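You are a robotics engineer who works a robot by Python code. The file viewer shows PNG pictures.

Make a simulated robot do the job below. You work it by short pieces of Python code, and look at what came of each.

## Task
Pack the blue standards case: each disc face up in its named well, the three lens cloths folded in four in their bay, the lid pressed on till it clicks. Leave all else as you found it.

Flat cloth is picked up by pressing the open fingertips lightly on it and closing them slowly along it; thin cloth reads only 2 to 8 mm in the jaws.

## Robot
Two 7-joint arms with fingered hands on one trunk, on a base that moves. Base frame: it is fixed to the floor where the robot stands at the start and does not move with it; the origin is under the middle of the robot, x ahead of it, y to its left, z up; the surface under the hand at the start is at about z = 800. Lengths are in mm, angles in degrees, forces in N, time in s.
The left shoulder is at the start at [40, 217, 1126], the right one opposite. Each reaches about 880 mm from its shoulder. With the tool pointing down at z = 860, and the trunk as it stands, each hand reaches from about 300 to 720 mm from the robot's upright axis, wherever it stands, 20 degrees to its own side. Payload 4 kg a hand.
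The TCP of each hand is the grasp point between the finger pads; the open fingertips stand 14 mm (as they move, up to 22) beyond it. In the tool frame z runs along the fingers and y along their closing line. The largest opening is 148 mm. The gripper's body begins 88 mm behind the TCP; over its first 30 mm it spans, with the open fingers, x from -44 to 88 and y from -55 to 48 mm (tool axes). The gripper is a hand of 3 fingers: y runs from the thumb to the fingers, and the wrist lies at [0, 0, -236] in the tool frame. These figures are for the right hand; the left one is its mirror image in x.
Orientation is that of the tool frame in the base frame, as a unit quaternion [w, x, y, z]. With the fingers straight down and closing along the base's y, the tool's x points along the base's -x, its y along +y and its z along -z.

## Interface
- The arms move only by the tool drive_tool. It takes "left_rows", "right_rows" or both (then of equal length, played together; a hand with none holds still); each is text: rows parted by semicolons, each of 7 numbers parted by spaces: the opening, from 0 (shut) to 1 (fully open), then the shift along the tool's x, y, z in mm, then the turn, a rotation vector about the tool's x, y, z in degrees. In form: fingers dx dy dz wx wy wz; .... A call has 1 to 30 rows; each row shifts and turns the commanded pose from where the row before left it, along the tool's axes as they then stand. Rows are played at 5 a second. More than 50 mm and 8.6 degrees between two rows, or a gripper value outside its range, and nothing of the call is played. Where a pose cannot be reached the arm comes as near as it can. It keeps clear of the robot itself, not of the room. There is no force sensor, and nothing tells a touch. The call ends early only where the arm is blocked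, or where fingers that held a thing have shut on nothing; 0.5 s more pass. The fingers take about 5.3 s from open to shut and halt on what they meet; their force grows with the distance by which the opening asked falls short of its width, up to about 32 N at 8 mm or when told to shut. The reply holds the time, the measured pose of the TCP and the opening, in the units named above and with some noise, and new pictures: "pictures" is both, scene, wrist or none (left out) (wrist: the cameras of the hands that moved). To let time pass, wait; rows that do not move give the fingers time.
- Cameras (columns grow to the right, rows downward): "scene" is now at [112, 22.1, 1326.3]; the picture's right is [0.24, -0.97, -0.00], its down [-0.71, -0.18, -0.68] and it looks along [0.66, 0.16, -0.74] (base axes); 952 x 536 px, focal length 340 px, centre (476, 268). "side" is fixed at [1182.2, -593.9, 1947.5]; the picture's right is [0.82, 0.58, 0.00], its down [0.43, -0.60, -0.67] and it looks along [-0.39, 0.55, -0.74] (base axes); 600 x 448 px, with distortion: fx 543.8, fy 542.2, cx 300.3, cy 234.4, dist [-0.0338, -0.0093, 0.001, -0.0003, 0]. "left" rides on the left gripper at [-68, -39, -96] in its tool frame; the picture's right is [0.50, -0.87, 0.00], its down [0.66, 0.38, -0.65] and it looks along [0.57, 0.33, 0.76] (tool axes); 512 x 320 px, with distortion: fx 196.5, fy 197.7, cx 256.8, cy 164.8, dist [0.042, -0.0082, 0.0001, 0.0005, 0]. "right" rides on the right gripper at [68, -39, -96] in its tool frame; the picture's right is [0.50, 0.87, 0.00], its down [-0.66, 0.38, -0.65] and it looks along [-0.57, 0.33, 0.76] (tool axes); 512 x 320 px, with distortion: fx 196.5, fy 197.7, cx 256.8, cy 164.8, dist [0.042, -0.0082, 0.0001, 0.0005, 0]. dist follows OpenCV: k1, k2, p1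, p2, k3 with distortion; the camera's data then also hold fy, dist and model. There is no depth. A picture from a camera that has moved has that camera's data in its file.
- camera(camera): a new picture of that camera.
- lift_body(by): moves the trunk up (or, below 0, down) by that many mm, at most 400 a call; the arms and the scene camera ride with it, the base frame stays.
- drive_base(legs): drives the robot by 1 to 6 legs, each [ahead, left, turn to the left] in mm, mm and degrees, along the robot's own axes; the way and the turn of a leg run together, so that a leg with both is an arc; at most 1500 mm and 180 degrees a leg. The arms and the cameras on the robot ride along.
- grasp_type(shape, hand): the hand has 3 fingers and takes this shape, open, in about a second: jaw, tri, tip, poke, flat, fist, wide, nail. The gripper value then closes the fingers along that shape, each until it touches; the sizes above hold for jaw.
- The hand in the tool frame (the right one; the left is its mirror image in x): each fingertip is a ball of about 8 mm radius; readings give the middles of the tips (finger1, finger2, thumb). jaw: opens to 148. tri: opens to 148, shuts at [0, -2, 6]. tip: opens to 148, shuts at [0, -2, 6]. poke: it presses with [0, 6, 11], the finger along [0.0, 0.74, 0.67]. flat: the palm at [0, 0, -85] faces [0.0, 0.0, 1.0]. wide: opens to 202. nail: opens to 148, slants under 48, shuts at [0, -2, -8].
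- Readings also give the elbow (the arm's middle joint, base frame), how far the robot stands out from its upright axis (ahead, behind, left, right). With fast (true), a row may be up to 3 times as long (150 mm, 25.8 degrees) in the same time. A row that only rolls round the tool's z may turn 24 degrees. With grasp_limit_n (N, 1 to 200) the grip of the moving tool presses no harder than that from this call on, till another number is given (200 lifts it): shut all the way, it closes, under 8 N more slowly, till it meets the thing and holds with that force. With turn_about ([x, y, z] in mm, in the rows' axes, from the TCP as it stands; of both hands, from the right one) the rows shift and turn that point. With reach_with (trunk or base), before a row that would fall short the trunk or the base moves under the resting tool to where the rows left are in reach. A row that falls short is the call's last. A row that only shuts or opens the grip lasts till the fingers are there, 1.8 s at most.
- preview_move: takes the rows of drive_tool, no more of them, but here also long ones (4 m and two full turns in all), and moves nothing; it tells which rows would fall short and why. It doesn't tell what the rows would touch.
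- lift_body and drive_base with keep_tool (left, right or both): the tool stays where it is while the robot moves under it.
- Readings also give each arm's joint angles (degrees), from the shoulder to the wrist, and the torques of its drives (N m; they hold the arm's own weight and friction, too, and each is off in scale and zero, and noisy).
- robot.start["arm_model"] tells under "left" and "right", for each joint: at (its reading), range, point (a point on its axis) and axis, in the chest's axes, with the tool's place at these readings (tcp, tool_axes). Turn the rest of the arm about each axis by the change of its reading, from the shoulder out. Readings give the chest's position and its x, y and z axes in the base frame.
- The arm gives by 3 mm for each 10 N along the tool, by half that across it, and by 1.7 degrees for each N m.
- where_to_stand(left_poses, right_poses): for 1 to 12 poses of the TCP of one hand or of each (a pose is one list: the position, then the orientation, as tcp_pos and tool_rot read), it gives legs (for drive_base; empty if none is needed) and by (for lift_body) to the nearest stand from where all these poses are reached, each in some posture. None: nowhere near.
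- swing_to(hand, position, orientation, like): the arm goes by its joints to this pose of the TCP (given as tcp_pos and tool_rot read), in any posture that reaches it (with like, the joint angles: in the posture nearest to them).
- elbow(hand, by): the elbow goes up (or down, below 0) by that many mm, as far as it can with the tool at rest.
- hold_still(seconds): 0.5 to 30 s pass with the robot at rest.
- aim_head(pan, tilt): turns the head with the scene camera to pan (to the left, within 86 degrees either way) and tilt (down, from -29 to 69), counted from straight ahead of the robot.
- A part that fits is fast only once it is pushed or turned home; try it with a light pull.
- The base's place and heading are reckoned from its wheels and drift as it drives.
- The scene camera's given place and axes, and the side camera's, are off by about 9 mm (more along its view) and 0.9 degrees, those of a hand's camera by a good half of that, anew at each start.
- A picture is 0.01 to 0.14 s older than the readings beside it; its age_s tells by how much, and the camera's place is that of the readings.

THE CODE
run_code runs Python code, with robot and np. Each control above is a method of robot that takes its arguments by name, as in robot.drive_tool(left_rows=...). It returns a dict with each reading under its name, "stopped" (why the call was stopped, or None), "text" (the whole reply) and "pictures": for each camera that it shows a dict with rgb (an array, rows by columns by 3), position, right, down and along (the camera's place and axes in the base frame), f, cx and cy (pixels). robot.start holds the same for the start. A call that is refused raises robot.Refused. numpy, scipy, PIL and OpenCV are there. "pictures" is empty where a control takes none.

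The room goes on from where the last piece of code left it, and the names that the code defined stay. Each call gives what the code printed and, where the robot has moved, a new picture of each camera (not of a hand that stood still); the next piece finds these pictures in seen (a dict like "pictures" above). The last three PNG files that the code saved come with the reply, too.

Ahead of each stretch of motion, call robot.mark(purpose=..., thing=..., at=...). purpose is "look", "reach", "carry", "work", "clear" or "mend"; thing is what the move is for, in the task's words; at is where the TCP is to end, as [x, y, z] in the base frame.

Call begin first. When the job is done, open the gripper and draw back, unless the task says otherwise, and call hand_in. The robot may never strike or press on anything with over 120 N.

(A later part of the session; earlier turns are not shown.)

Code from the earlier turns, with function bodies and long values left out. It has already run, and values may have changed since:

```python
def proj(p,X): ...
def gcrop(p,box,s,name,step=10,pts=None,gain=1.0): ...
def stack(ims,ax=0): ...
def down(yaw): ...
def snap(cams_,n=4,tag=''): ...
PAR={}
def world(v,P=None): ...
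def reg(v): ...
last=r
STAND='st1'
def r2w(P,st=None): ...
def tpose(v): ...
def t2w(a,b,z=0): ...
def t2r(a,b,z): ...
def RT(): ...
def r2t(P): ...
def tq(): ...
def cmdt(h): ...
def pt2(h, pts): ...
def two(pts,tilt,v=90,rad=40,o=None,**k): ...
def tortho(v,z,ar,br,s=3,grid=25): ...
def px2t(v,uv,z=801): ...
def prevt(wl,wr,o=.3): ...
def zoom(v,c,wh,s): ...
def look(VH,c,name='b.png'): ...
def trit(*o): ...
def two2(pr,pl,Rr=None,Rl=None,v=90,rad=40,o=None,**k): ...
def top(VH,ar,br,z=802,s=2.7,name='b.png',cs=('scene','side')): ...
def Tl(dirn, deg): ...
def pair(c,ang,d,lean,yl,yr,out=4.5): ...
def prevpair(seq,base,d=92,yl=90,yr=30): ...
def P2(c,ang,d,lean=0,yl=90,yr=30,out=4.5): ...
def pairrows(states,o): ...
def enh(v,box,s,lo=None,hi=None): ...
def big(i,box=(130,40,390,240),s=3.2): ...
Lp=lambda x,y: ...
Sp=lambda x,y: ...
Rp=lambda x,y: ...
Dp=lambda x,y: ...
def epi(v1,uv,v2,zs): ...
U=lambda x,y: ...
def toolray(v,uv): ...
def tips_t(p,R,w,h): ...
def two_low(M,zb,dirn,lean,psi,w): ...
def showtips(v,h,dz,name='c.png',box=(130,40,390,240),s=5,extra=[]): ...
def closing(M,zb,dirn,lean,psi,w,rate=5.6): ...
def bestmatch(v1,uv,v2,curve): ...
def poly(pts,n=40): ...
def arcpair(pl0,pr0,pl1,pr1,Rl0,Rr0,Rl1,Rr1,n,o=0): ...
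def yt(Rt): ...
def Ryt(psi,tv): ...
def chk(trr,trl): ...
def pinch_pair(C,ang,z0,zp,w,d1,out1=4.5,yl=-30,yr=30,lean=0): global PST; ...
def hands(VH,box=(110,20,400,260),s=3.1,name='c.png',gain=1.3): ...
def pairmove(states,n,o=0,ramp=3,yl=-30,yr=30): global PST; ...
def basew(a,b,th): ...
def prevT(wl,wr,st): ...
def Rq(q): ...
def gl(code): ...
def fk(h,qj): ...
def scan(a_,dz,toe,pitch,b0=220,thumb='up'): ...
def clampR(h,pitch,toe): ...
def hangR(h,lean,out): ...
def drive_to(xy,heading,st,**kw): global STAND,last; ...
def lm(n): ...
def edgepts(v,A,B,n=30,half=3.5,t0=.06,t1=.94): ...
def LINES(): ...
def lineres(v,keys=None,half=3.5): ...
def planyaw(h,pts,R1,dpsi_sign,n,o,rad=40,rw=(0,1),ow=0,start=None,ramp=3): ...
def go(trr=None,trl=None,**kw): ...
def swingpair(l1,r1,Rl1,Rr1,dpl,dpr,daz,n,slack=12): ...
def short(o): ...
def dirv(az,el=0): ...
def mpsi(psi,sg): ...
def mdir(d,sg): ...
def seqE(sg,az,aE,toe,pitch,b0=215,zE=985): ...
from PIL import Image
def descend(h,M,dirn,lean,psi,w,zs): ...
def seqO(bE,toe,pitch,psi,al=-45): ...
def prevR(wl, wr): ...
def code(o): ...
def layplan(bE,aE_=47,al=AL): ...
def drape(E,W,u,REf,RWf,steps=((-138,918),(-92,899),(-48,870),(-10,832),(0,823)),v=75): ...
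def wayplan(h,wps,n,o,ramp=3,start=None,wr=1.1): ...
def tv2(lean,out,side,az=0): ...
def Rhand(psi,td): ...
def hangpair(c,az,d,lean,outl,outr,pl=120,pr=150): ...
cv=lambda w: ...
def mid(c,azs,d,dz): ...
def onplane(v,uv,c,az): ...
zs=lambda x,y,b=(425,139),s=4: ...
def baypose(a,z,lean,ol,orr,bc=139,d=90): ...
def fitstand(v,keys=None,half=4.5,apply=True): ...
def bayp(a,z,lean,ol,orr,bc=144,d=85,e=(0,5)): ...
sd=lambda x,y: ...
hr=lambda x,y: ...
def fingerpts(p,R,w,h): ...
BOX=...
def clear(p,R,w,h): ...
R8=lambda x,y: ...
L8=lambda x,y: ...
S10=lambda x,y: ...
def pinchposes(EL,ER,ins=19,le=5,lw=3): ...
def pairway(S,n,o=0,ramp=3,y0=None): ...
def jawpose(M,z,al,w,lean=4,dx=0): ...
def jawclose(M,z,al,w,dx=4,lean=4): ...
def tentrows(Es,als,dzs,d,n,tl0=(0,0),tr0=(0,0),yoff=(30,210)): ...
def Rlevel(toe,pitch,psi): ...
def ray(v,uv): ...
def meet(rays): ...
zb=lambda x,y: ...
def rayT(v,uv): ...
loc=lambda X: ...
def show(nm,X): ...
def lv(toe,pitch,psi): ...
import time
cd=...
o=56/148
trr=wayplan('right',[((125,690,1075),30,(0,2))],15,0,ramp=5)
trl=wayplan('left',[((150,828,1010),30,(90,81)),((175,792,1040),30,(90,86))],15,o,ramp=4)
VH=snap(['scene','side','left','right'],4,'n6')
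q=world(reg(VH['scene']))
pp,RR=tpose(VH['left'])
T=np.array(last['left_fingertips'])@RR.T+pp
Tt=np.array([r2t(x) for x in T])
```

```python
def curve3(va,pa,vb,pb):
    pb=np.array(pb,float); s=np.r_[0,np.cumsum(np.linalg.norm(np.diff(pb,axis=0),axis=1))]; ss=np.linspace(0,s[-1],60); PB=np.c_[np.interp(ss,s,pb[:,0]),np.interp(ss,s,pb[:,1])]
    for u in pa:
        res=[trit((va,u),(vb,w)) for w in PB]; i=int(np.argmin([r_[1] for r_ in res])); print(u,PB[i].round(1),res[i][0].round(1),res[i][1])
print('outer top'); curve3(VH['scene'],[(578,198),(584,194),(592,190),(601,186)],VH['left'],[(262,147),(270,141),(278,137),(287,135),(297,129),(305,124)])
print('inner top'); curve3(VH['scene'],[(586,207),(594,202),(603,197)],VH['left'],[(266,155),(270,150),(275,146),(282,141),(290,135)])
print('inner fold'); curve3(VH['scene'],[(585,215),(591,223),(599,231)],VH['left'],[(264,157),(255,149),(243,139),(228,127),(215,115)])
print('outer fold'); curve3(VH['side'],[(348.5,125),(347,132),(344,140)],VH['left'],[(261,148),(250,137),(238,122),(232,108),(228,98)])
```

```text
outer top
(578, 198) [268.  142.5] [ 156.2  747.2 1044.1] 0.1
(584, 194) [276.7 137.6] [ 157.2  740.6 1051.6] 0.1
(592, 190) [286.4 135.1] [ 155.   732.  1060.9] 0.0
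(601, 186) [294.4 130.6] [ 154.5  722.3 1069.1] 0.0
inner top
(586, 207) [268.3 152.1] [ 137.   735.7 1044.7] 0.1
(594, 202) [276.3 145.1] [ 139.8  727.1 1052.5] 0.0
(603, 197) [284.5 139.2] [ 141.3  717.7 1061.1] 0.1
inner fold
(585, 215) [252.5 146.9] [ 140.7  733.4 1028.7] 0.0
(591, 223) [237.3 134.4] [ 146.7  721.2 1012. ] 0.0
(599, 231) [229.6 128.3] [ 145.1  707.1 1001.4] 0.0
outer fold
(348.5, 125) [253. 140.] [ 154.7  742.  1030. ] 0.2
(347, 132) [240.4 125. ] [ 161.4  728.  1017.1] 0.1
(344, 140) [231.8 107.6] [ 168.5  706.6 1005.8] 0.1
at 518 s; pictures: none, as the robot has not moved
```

```python
o=56/148
y_,td=lv(-80,5,120)
trl=wayplan('left',[((156,772,1042),y_-2,(td[0]-2,td[1])),((155,750,1042),y_,td),((158,729,1040),y_,td)],9,o,ramp=2)
chk(None,trl)
robot.mark(purpose='reach',thing='orange lens cloth',at=[float(x) for x in trl[-1][1]])
r=go(None,trl)
time.sleep(1)
VH=snap(['scene','side','left','right'],4,'n7')
gcrop(VH['scene'],(520,140,680,270),6,'a.png',gain=1.2)
gcrop(VH['side'],(300,80,390,160),10,'b.png',gain=1.2)
hands(VH,(130,40,400,260),3.3)
```

```text
left max step 10.6 max turn 2.5 9
left t 519.9 tcp [ 592.   467.5 1040.9] err [-1.   0.6  0.9] [-0.1  0.1 -0.1] w 54.9 tips [[-30.8, 17.7, 6.3], [30.2, 17.2, 6.4], [-0.8, -36.0, 6.3]] q [73, 37, -76, 101, -49, 25, -36]
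["left joints allow a turn about the tool's z of: [150.0, -310.0]"]
at 520 s; pictures: scene, left, side, a.png, b.png, c.png
```

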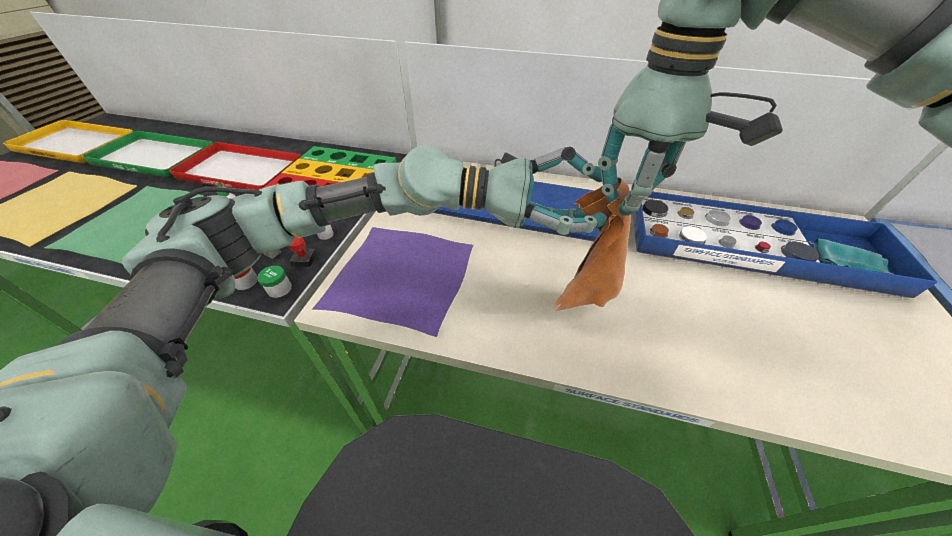

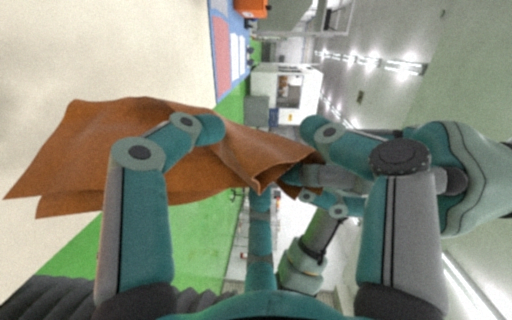

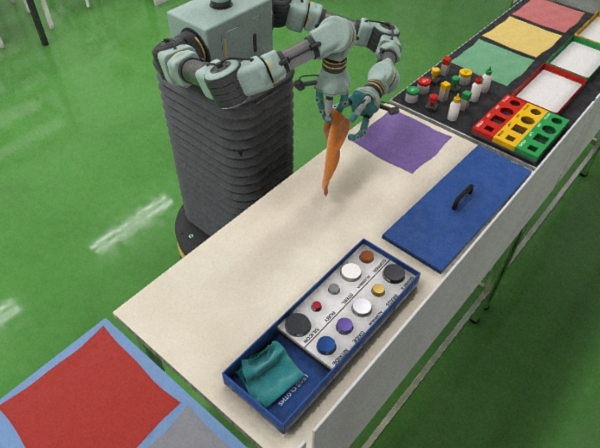

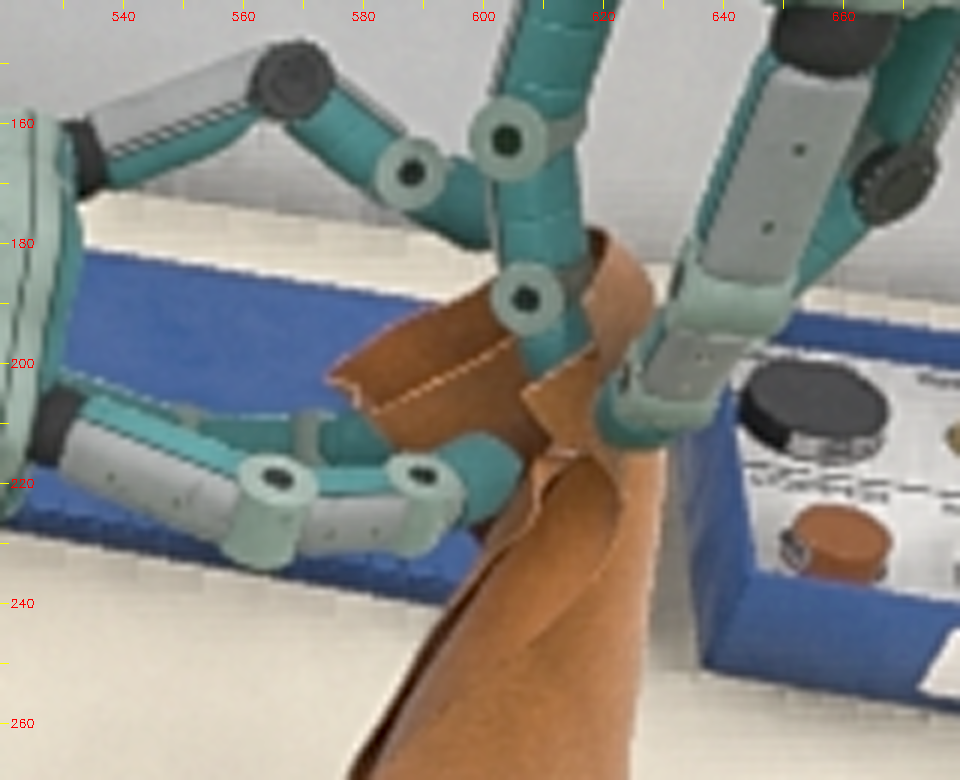

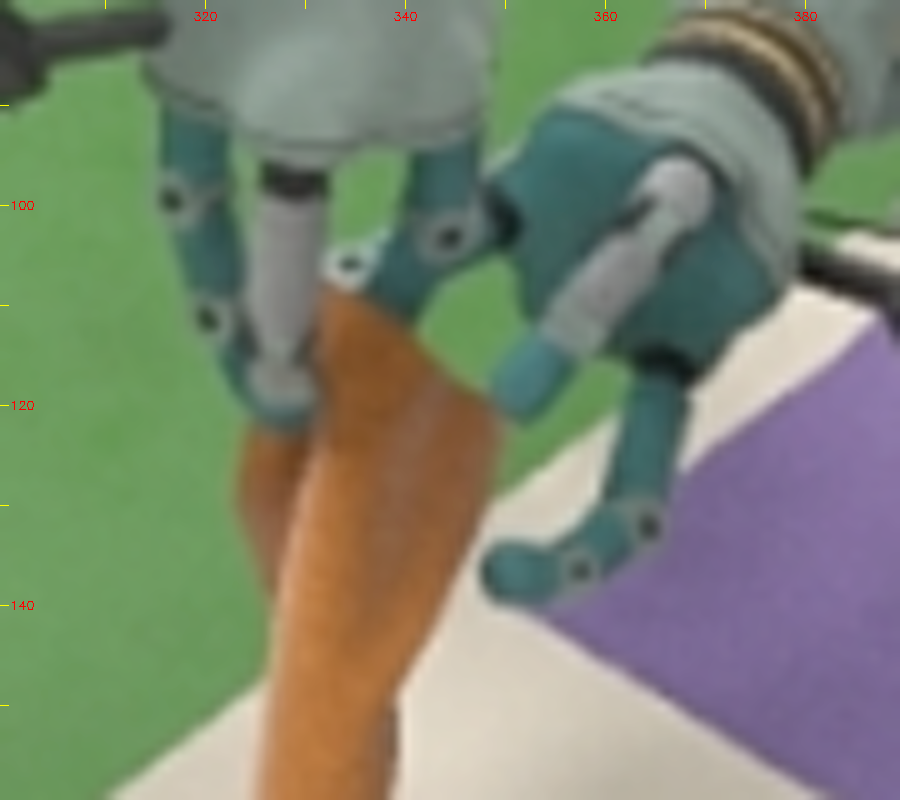

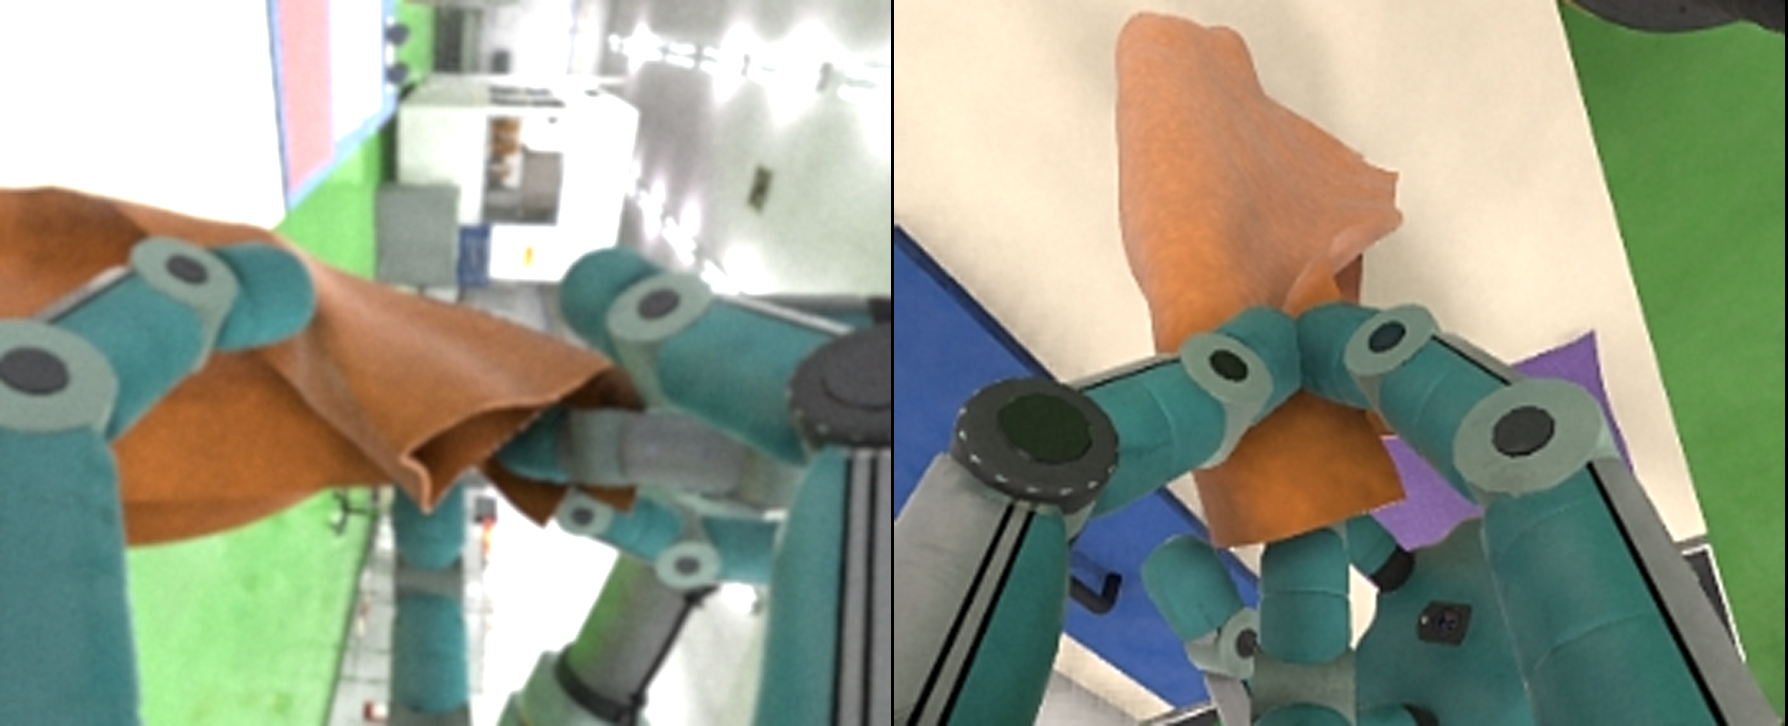

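```python
y_,td=lv(-80,5,120)
trl=wayplan('left',[((155,727,1040),y_,td)],11,0,ramp=2)
r=go(None,trl,grasp_limit_n=14)
VH=snap(['scene','side','left','right'],4,'n8')
gcrop(VH['scene'],(520,140,680,270),6,'a.png',gain=1.2)
hands(VH,(130,40,400,260),3.3)
```

```text
left t 524.5 tcp [ 589.1  466.  1039.8] err [-0.7  0.8 -0.2] [-0.1  0.1 -0.1] w 0.0 tips [[-6.0, 4.6, 8.1], [10.6, 7.0, 7.4], [0.7, -5.1, 8.3]] q [73, 38, -76, 102, -49, 24, -35]
["left joints allow a turn about the tool's z of: [150.0, -310.0]"]
at 525 s; pictures: scene, left, side, a.png, c.png
```

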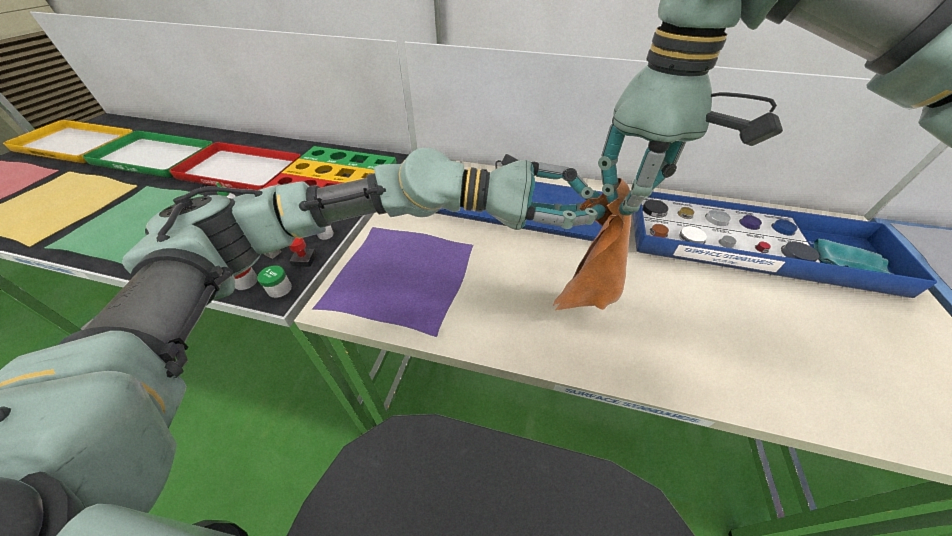

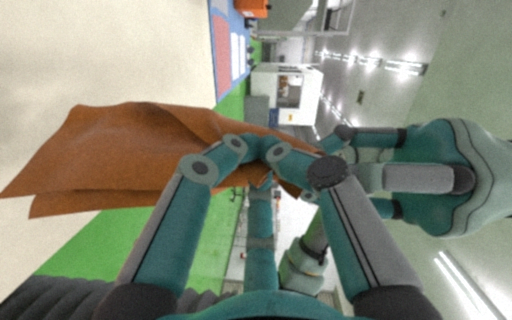

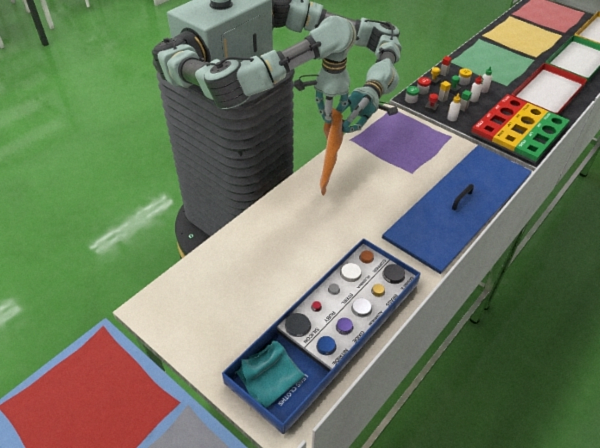

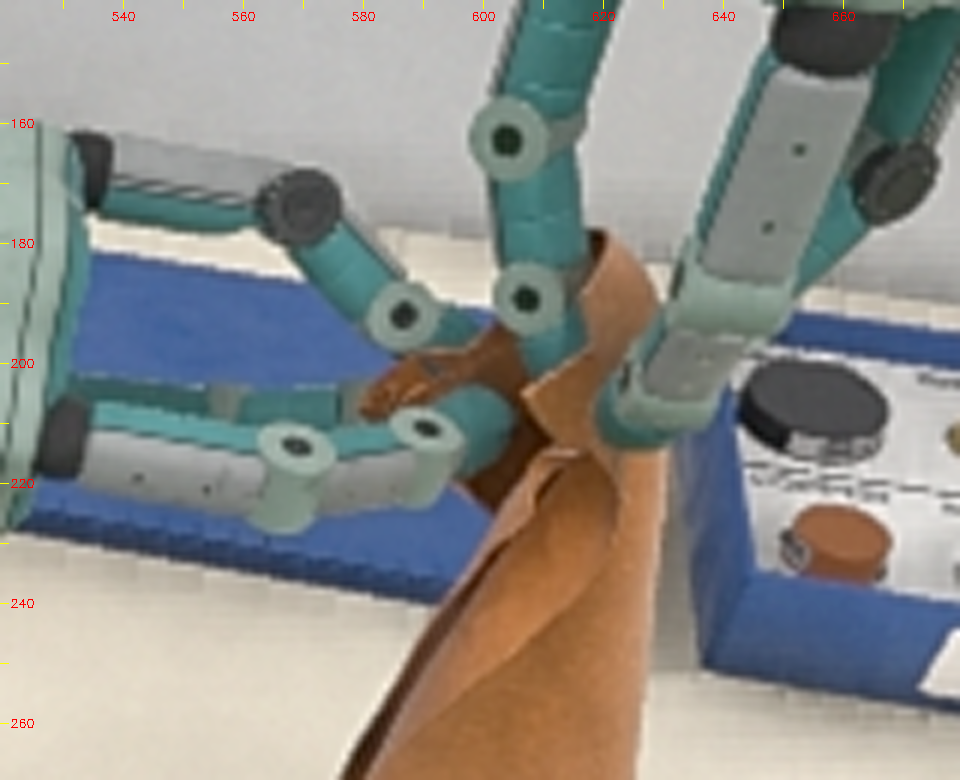

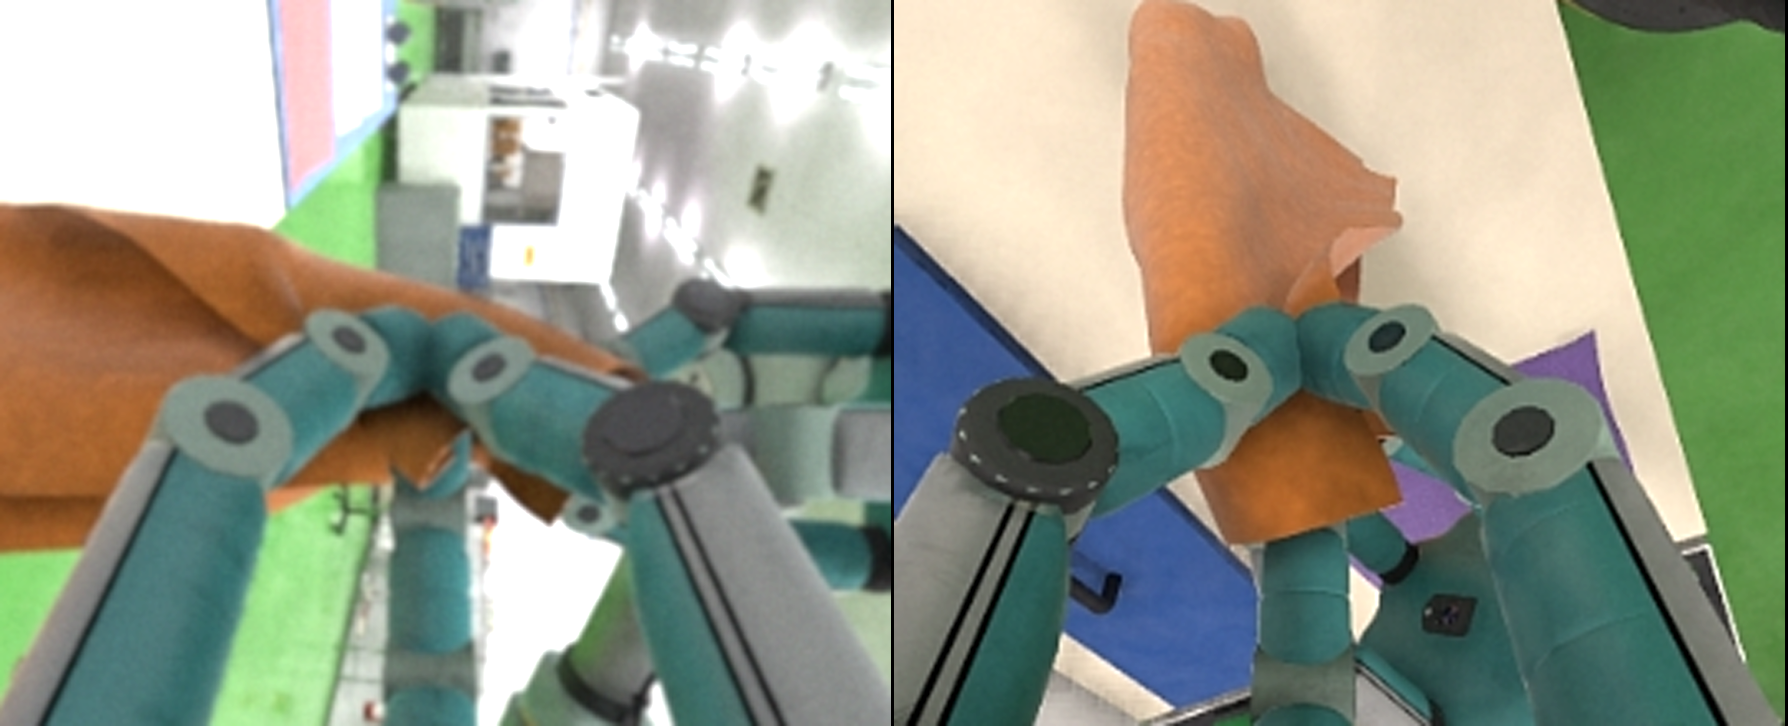

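```python
S=[(((153,746,1050),36,(96,70)),((127,692,1078),70,(270,10))),
   (((150,775,1068),33,(93,50)),((140,706,1080),115,(272,22))),
   hangpair((157,772,1080),6,76,0,32,32,30,150)]
trr,trl=pairway(S,20,ramp=4)
chk(trr,trl)
robot.mark(purpose='work',thing='orange lens cloth',at=[float(x) for x in trl[-1][1]])
r=go(trr,trl)
time.sleep(2)
VH=snap(['scene','side','left','right'],4,'n9')
gcrop(VH['scene'],(470,140,670,340),5,'a.png',gain=1.2)
gcrop(VH['side'],(300,75,410,195),8,'b.png',gain=1.2)
hands(VH,(60,0,460,260),2.3)
```

```text
right max step 5.9 max turn 8.9 20
left max step 6.4 max turn 3.7 20
dist [59. 60. 61. 62. 64. 65. 67. 68. 68. 69. 70. 71. 72. 73. 74. 75. 75. 76. 76. 76.]
Traceback (most recent call last):
  File "code218", line 7, in <module>
    r=go(trr,trl)
  File "code126", line 9, in go
    return play(trr,trl,**kw)
  File "code12", line 56, in play
    r=robot.drive_tool(**{h+'_rows':torows(h,t[i:i+30]) for h,t in trs.items()},**kw)
Refused: row 5 steps farther than a row can; nothing moved
at 525 s; pictures: scene, side
```

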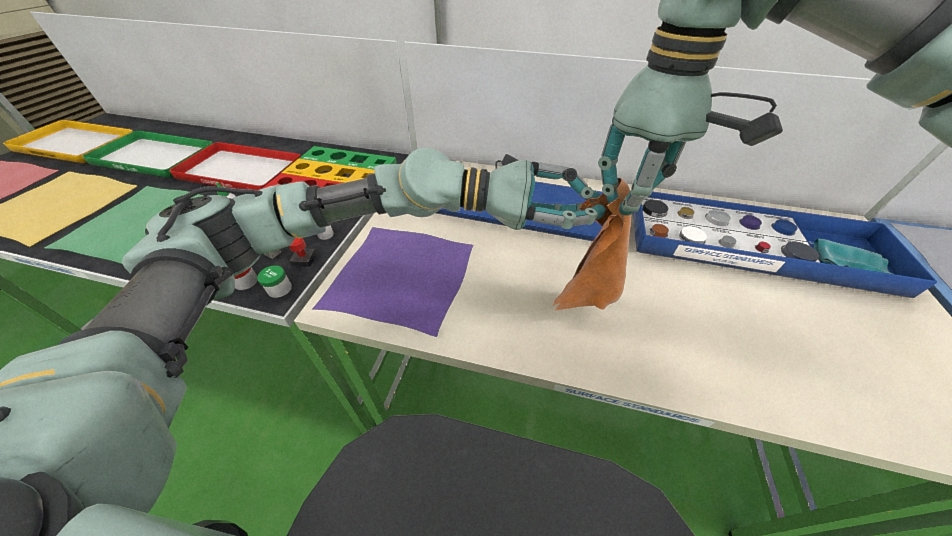

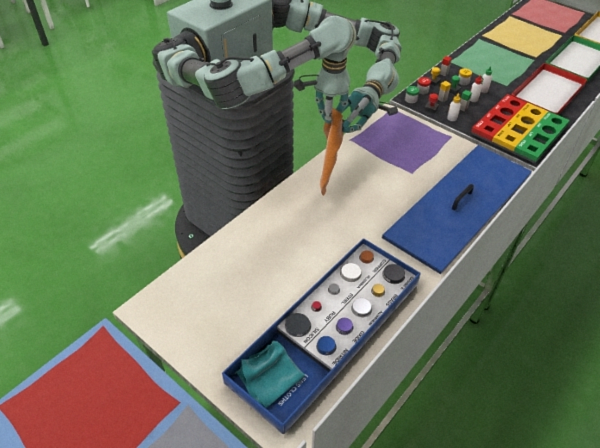

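```python
trr,trl=pairway(S,23,ramp=4)
chk(trr,trl)
r=go(trr,trl)
time.sleep(2)
VH=snap(['scene','side','left','right'],4,'n9')
gcrop(VH['scene'],(470,140,670,340),5,'a.png',gain=1.2)
gcrop(VH['side'],(300,75,410,195),8,'b.png',gain=1.2)
hands(VH,(60,0,460,260),2.3)
```

```text
right max step 5.2 max turn 7.6 23
left max step 5.4 max turn 3.2 23
dist [59. 60. 61. 62. 63. 64. 66. 67. 68. 68. 69. 69. 70. 71. 72. 73. 74. 74. 75. 75. 76. 76. 76.]
right t 529.7 tcp [ 596.3  472.6 1078.9] err [-0.1  0.8 -1.1] [ 0.  -0.1  0.1] w 0.0 tips [[6.2, 1.9, 7.5], [-8.3, 6.2, 8.0], [-0.1, -5.9, 6.7]] q [98, 26, -72, 78, -100, 106, -43]
left t 529.7 tcp [ 594.7  547.4 1079.9] err [-0.8 -0.4 -0.1] [-0.2  0.1 -0.2] w 0.0 tips [[-6.0, 4.6, 8.1], [10.6, 7.0, 7.4], [0.7, -5.1, 8.3]] q [119, 29, -108, 88, -67, 72, -24]
["left joints allow a turn about the tool's z of: [150.0, -220.0]", "right joints allow a turn about the tool's z of: [240.0, -120.0]"]
at 530 s; pictures: scene, right, left, side, a.png, b.png, c.png
```

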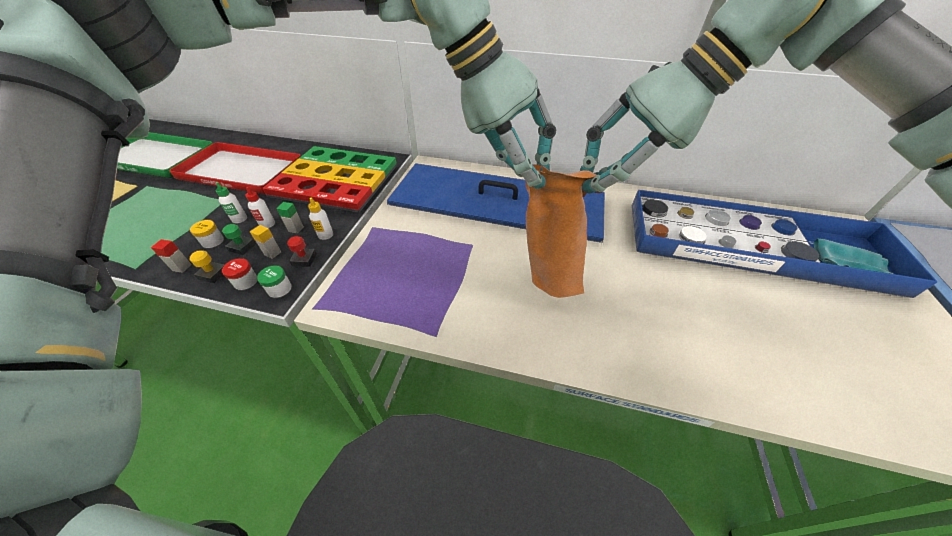

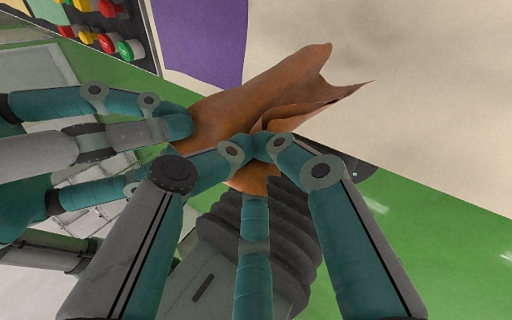

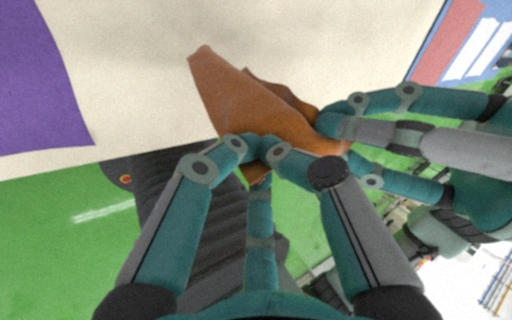

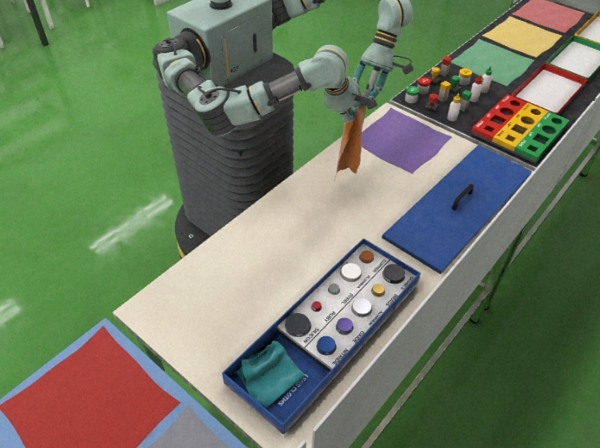

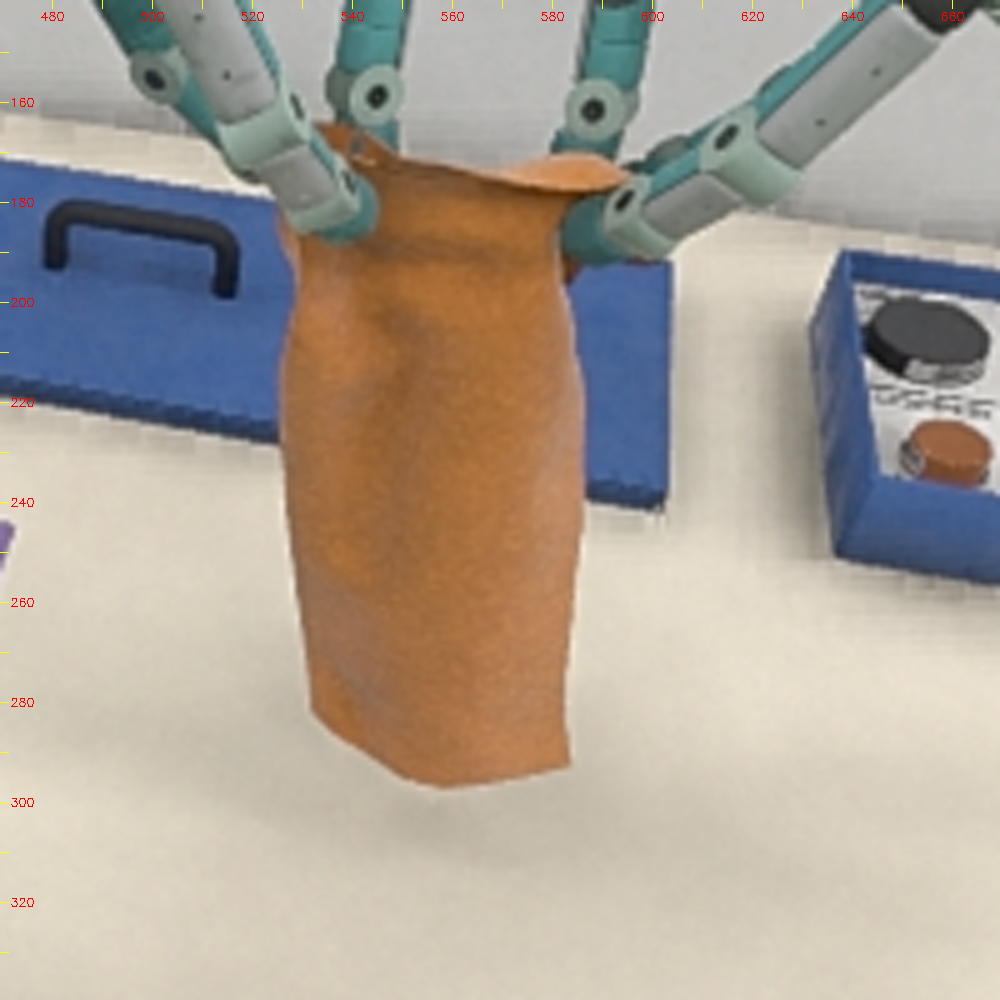

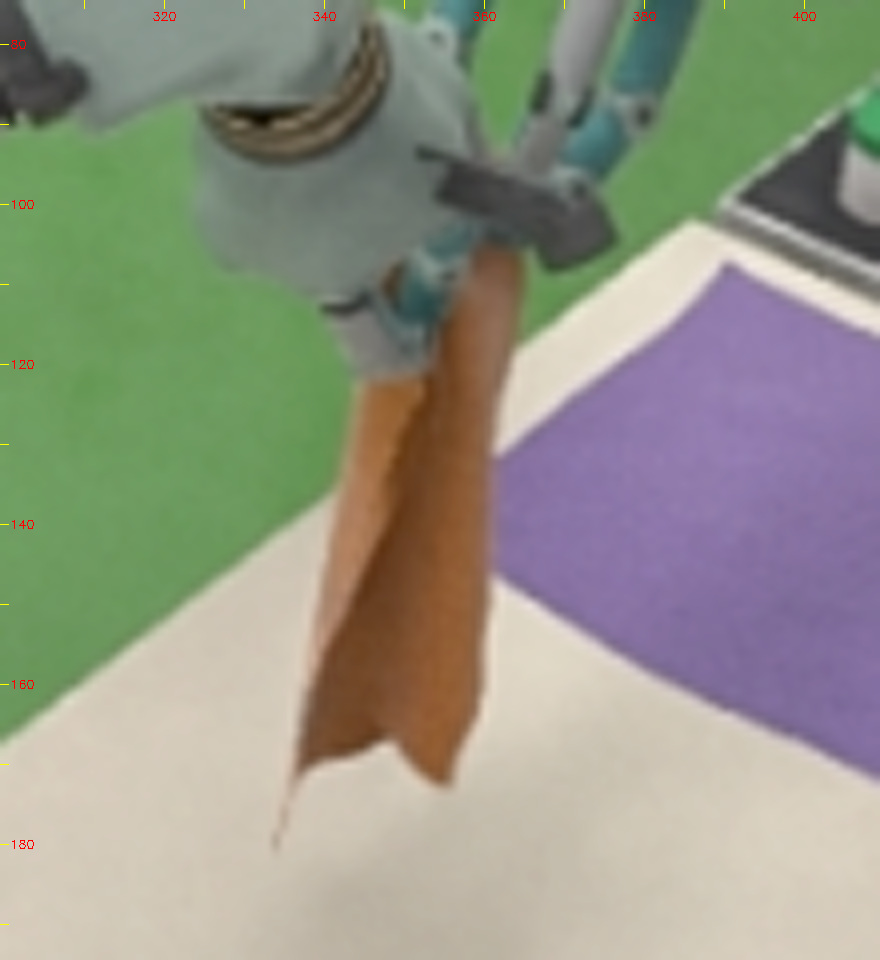

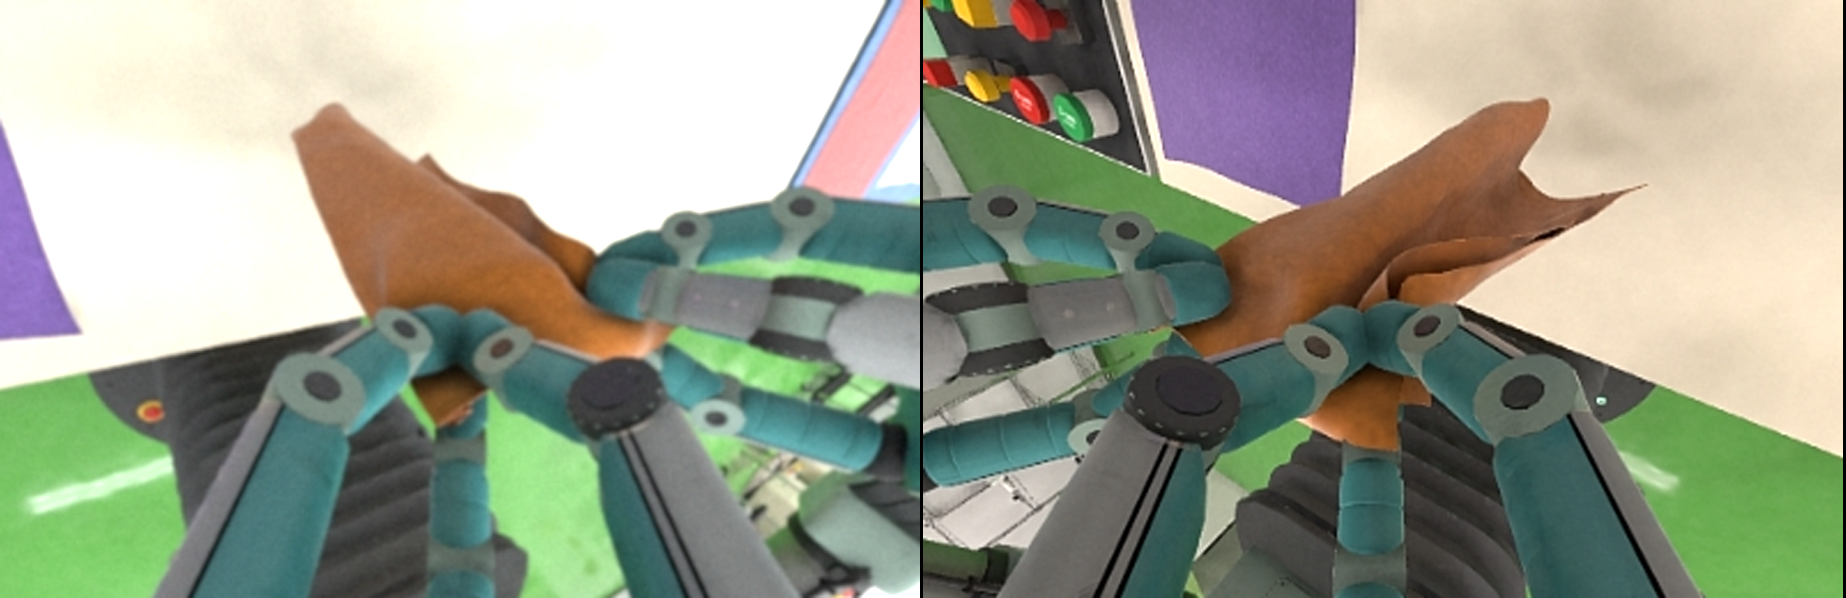

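```python
print('P',trit((VH['scene'],(583.5,292.5)),(VH['side'],(334,180))),trit((VH['scene'],(583.5,292.5)),(VH['right'],(375,80))))
print('E',trit((VH['scene'],(532,281)),(VH['left'],(187,57))))
print('E2',trit((VH['side'],(355.5,172.5)),(VH['right'],(331,44))),trit((VH['side'],(355.5,172.5)),(VH['left'],(205,45))))
robot.mark(purpose='carry',thing='orange lens cloth',at=[float(x) for x in t2r(290,177,1080)])
r=drive_to(t2w(-254,200),-11.3,'st8')
time.sleep(2.5)
VH=snap(['scene','side','left','right'],4,'n10')
fitstand(VH['scene'])
print(cmdt('left'),cmdt('right'))
Image.fromarray(stack([VH['scene']['rgb'],VH['side']['rgb']],1)).save('a.png')
hands(VH,(60,0,460,260),2.3)
```

```text
P (array([152. , 695.4, 855.4]), np.float64(0.2)) (array([155.4, 694.6, 851.3]), np.float64(0.2))
E (array([165.7, 786.6, 845.2]), np.float64(0.8))
E2 (array([183.5, 760.6, 859.4]), np.float64(1.0)) (array([182. , 762.1, 857.4]), np.float64(0.6))
leg [ 165.3 -566.6] -5.670273333976537 wanted [134.2 -22. ] got [142.4, -26.5, -11.5] None
stand shift [-2.8  2.9  0.1]
stand shift [-0.4 -1.2  0.1]
{'front': (10, -0.5, 0.1), 'right': (30, -0.5, 0.1), 'cfar': (24, -0.7, 0.1), 'cleft': (30, -0.7, 0.2), 'cright': (22, 2.1, 0.75), 'cbot': (25, -1.1, 0.3)}
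[ 286.7  177.6 1079.9] [ 287.8  102.6 1078.7]
at 535 s; pictures: scene, right, left, side, a.png, c.png
```

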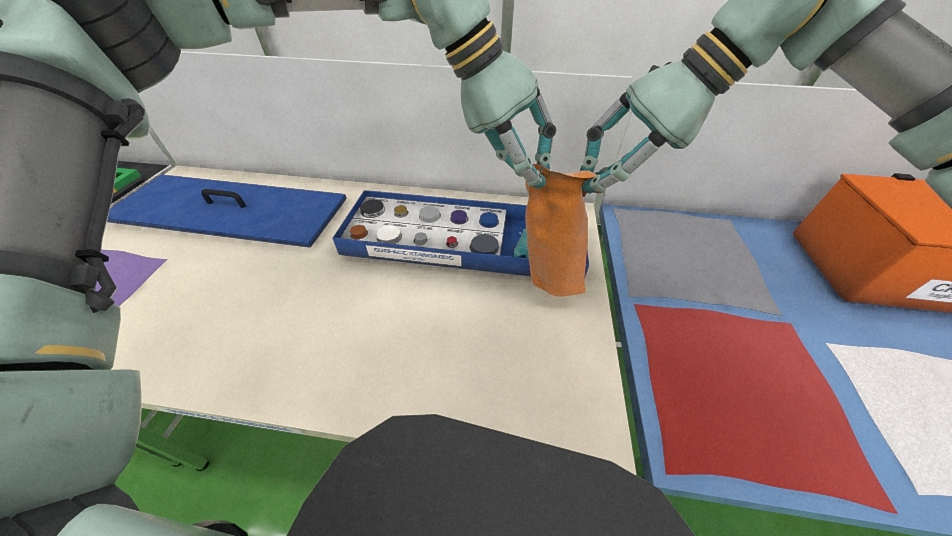

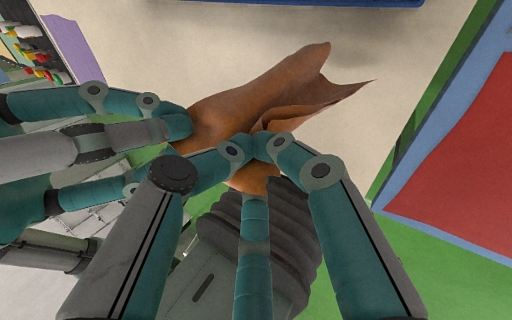

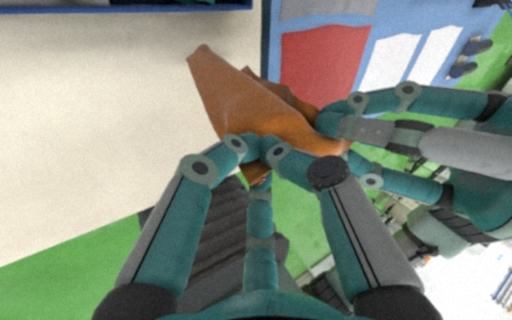

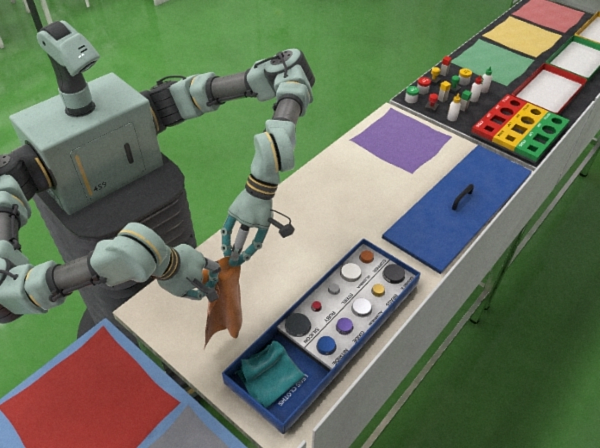

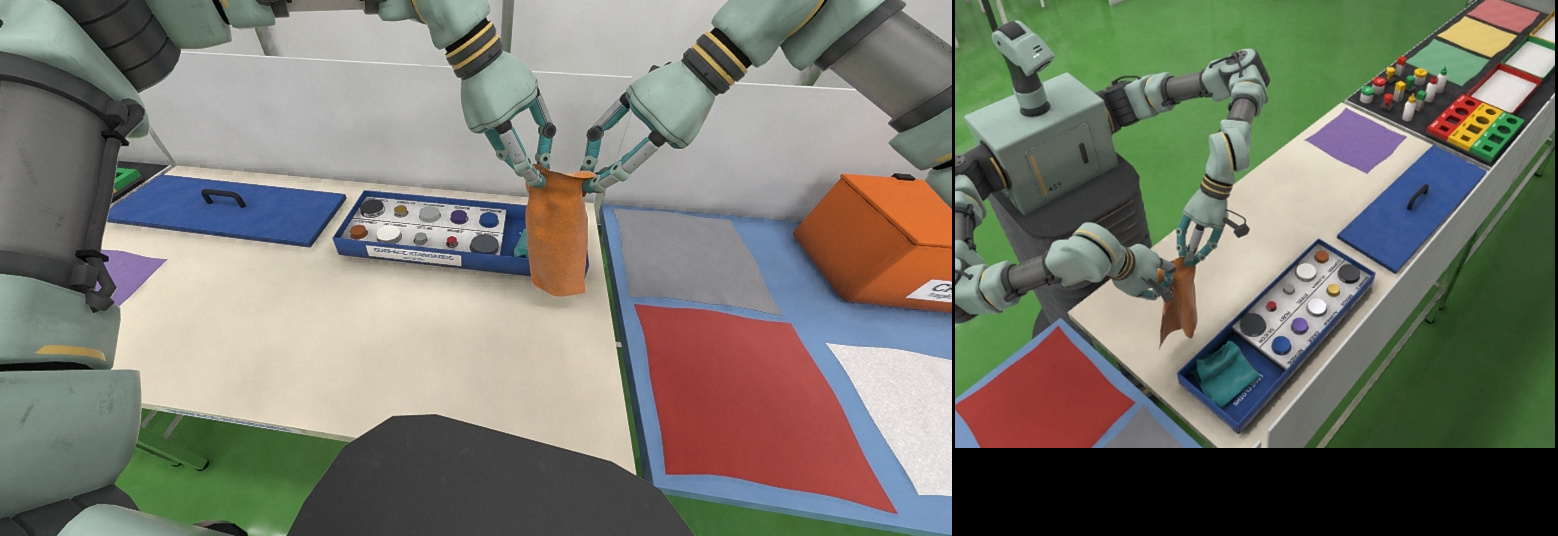

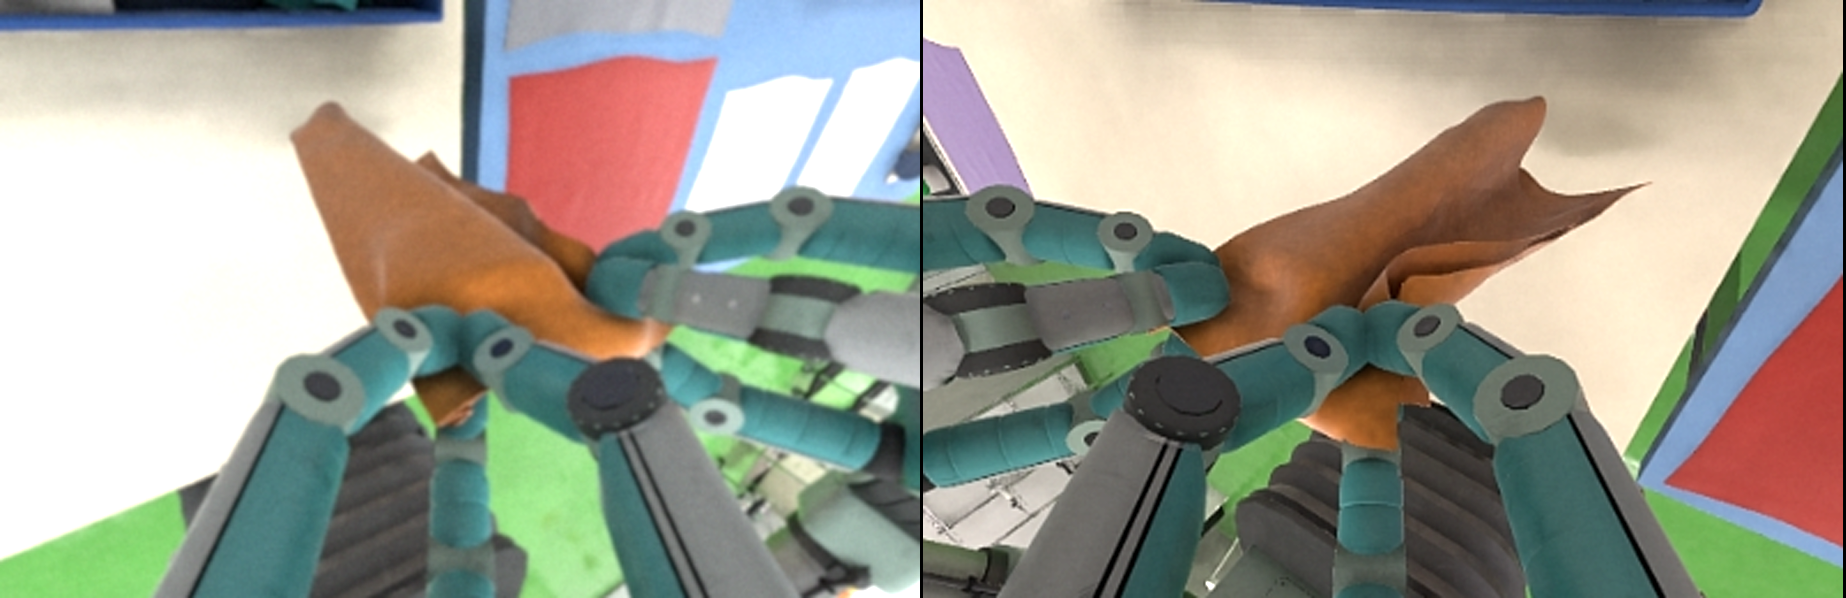

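```python
fitstand(VH['scene'],keys=['front','right','cfar','cleft','cbot'])
print(cmdt('left'),cmdt('right'),PAR[STAND])
q=world(reg(VH['side'])); X=[]
for h in('left','right'):
    pp,RR=tpose(VH[h]); T=np.array(last[h+'_fingertips'])@RR.T+pp; X+=[r2w(x) for x in T]
gcrop(VH['side'],(190,230,320,420),6,'a.png',gain=1.3,pts=proj(q,np.array(X)))
Image.fromarray(stack([tortho(VH['side'],820,(330,545),(30,250),4),tortho(VH['left'],849,(250,400),(20,300),3)],1)).save('b.png')
print(BOX)
```

```text
stand shift [-0.3  0.4 -0.1]
stand shift [-0.  0. -0.]
{'front': (10, -0.4, 0.1), 'right': (30, -0.4, 0.1), 'cfar': (24, -0.7, 0.2), 'cleft': (30, -0.6, 0.2), 'cright': (23, 2.2, 0.7), 'cbot': (25, -1.0, 0.3)}
[ 286.4  177.4 1079.9] [ 287.4  102.3 1078.7] [-2.4  2.4  0.2]
{'near': ((349, 49, 799), (355, 571.5, 849)), 'far': ((524, 49, 799), (529.5, 571.5, 849)), 'right': ((349, 49, 799), (529.5, 54.5, 849)), 'insert': ((355, 224, 799), (524, 566, 834.5)), 'discs': ((360, 230, 799), (520, 560, 846.5)), 'panel': ((575, -100, 799), (600, 1300, 1150))}
at 535 s; pictures: a.png, b.png
```

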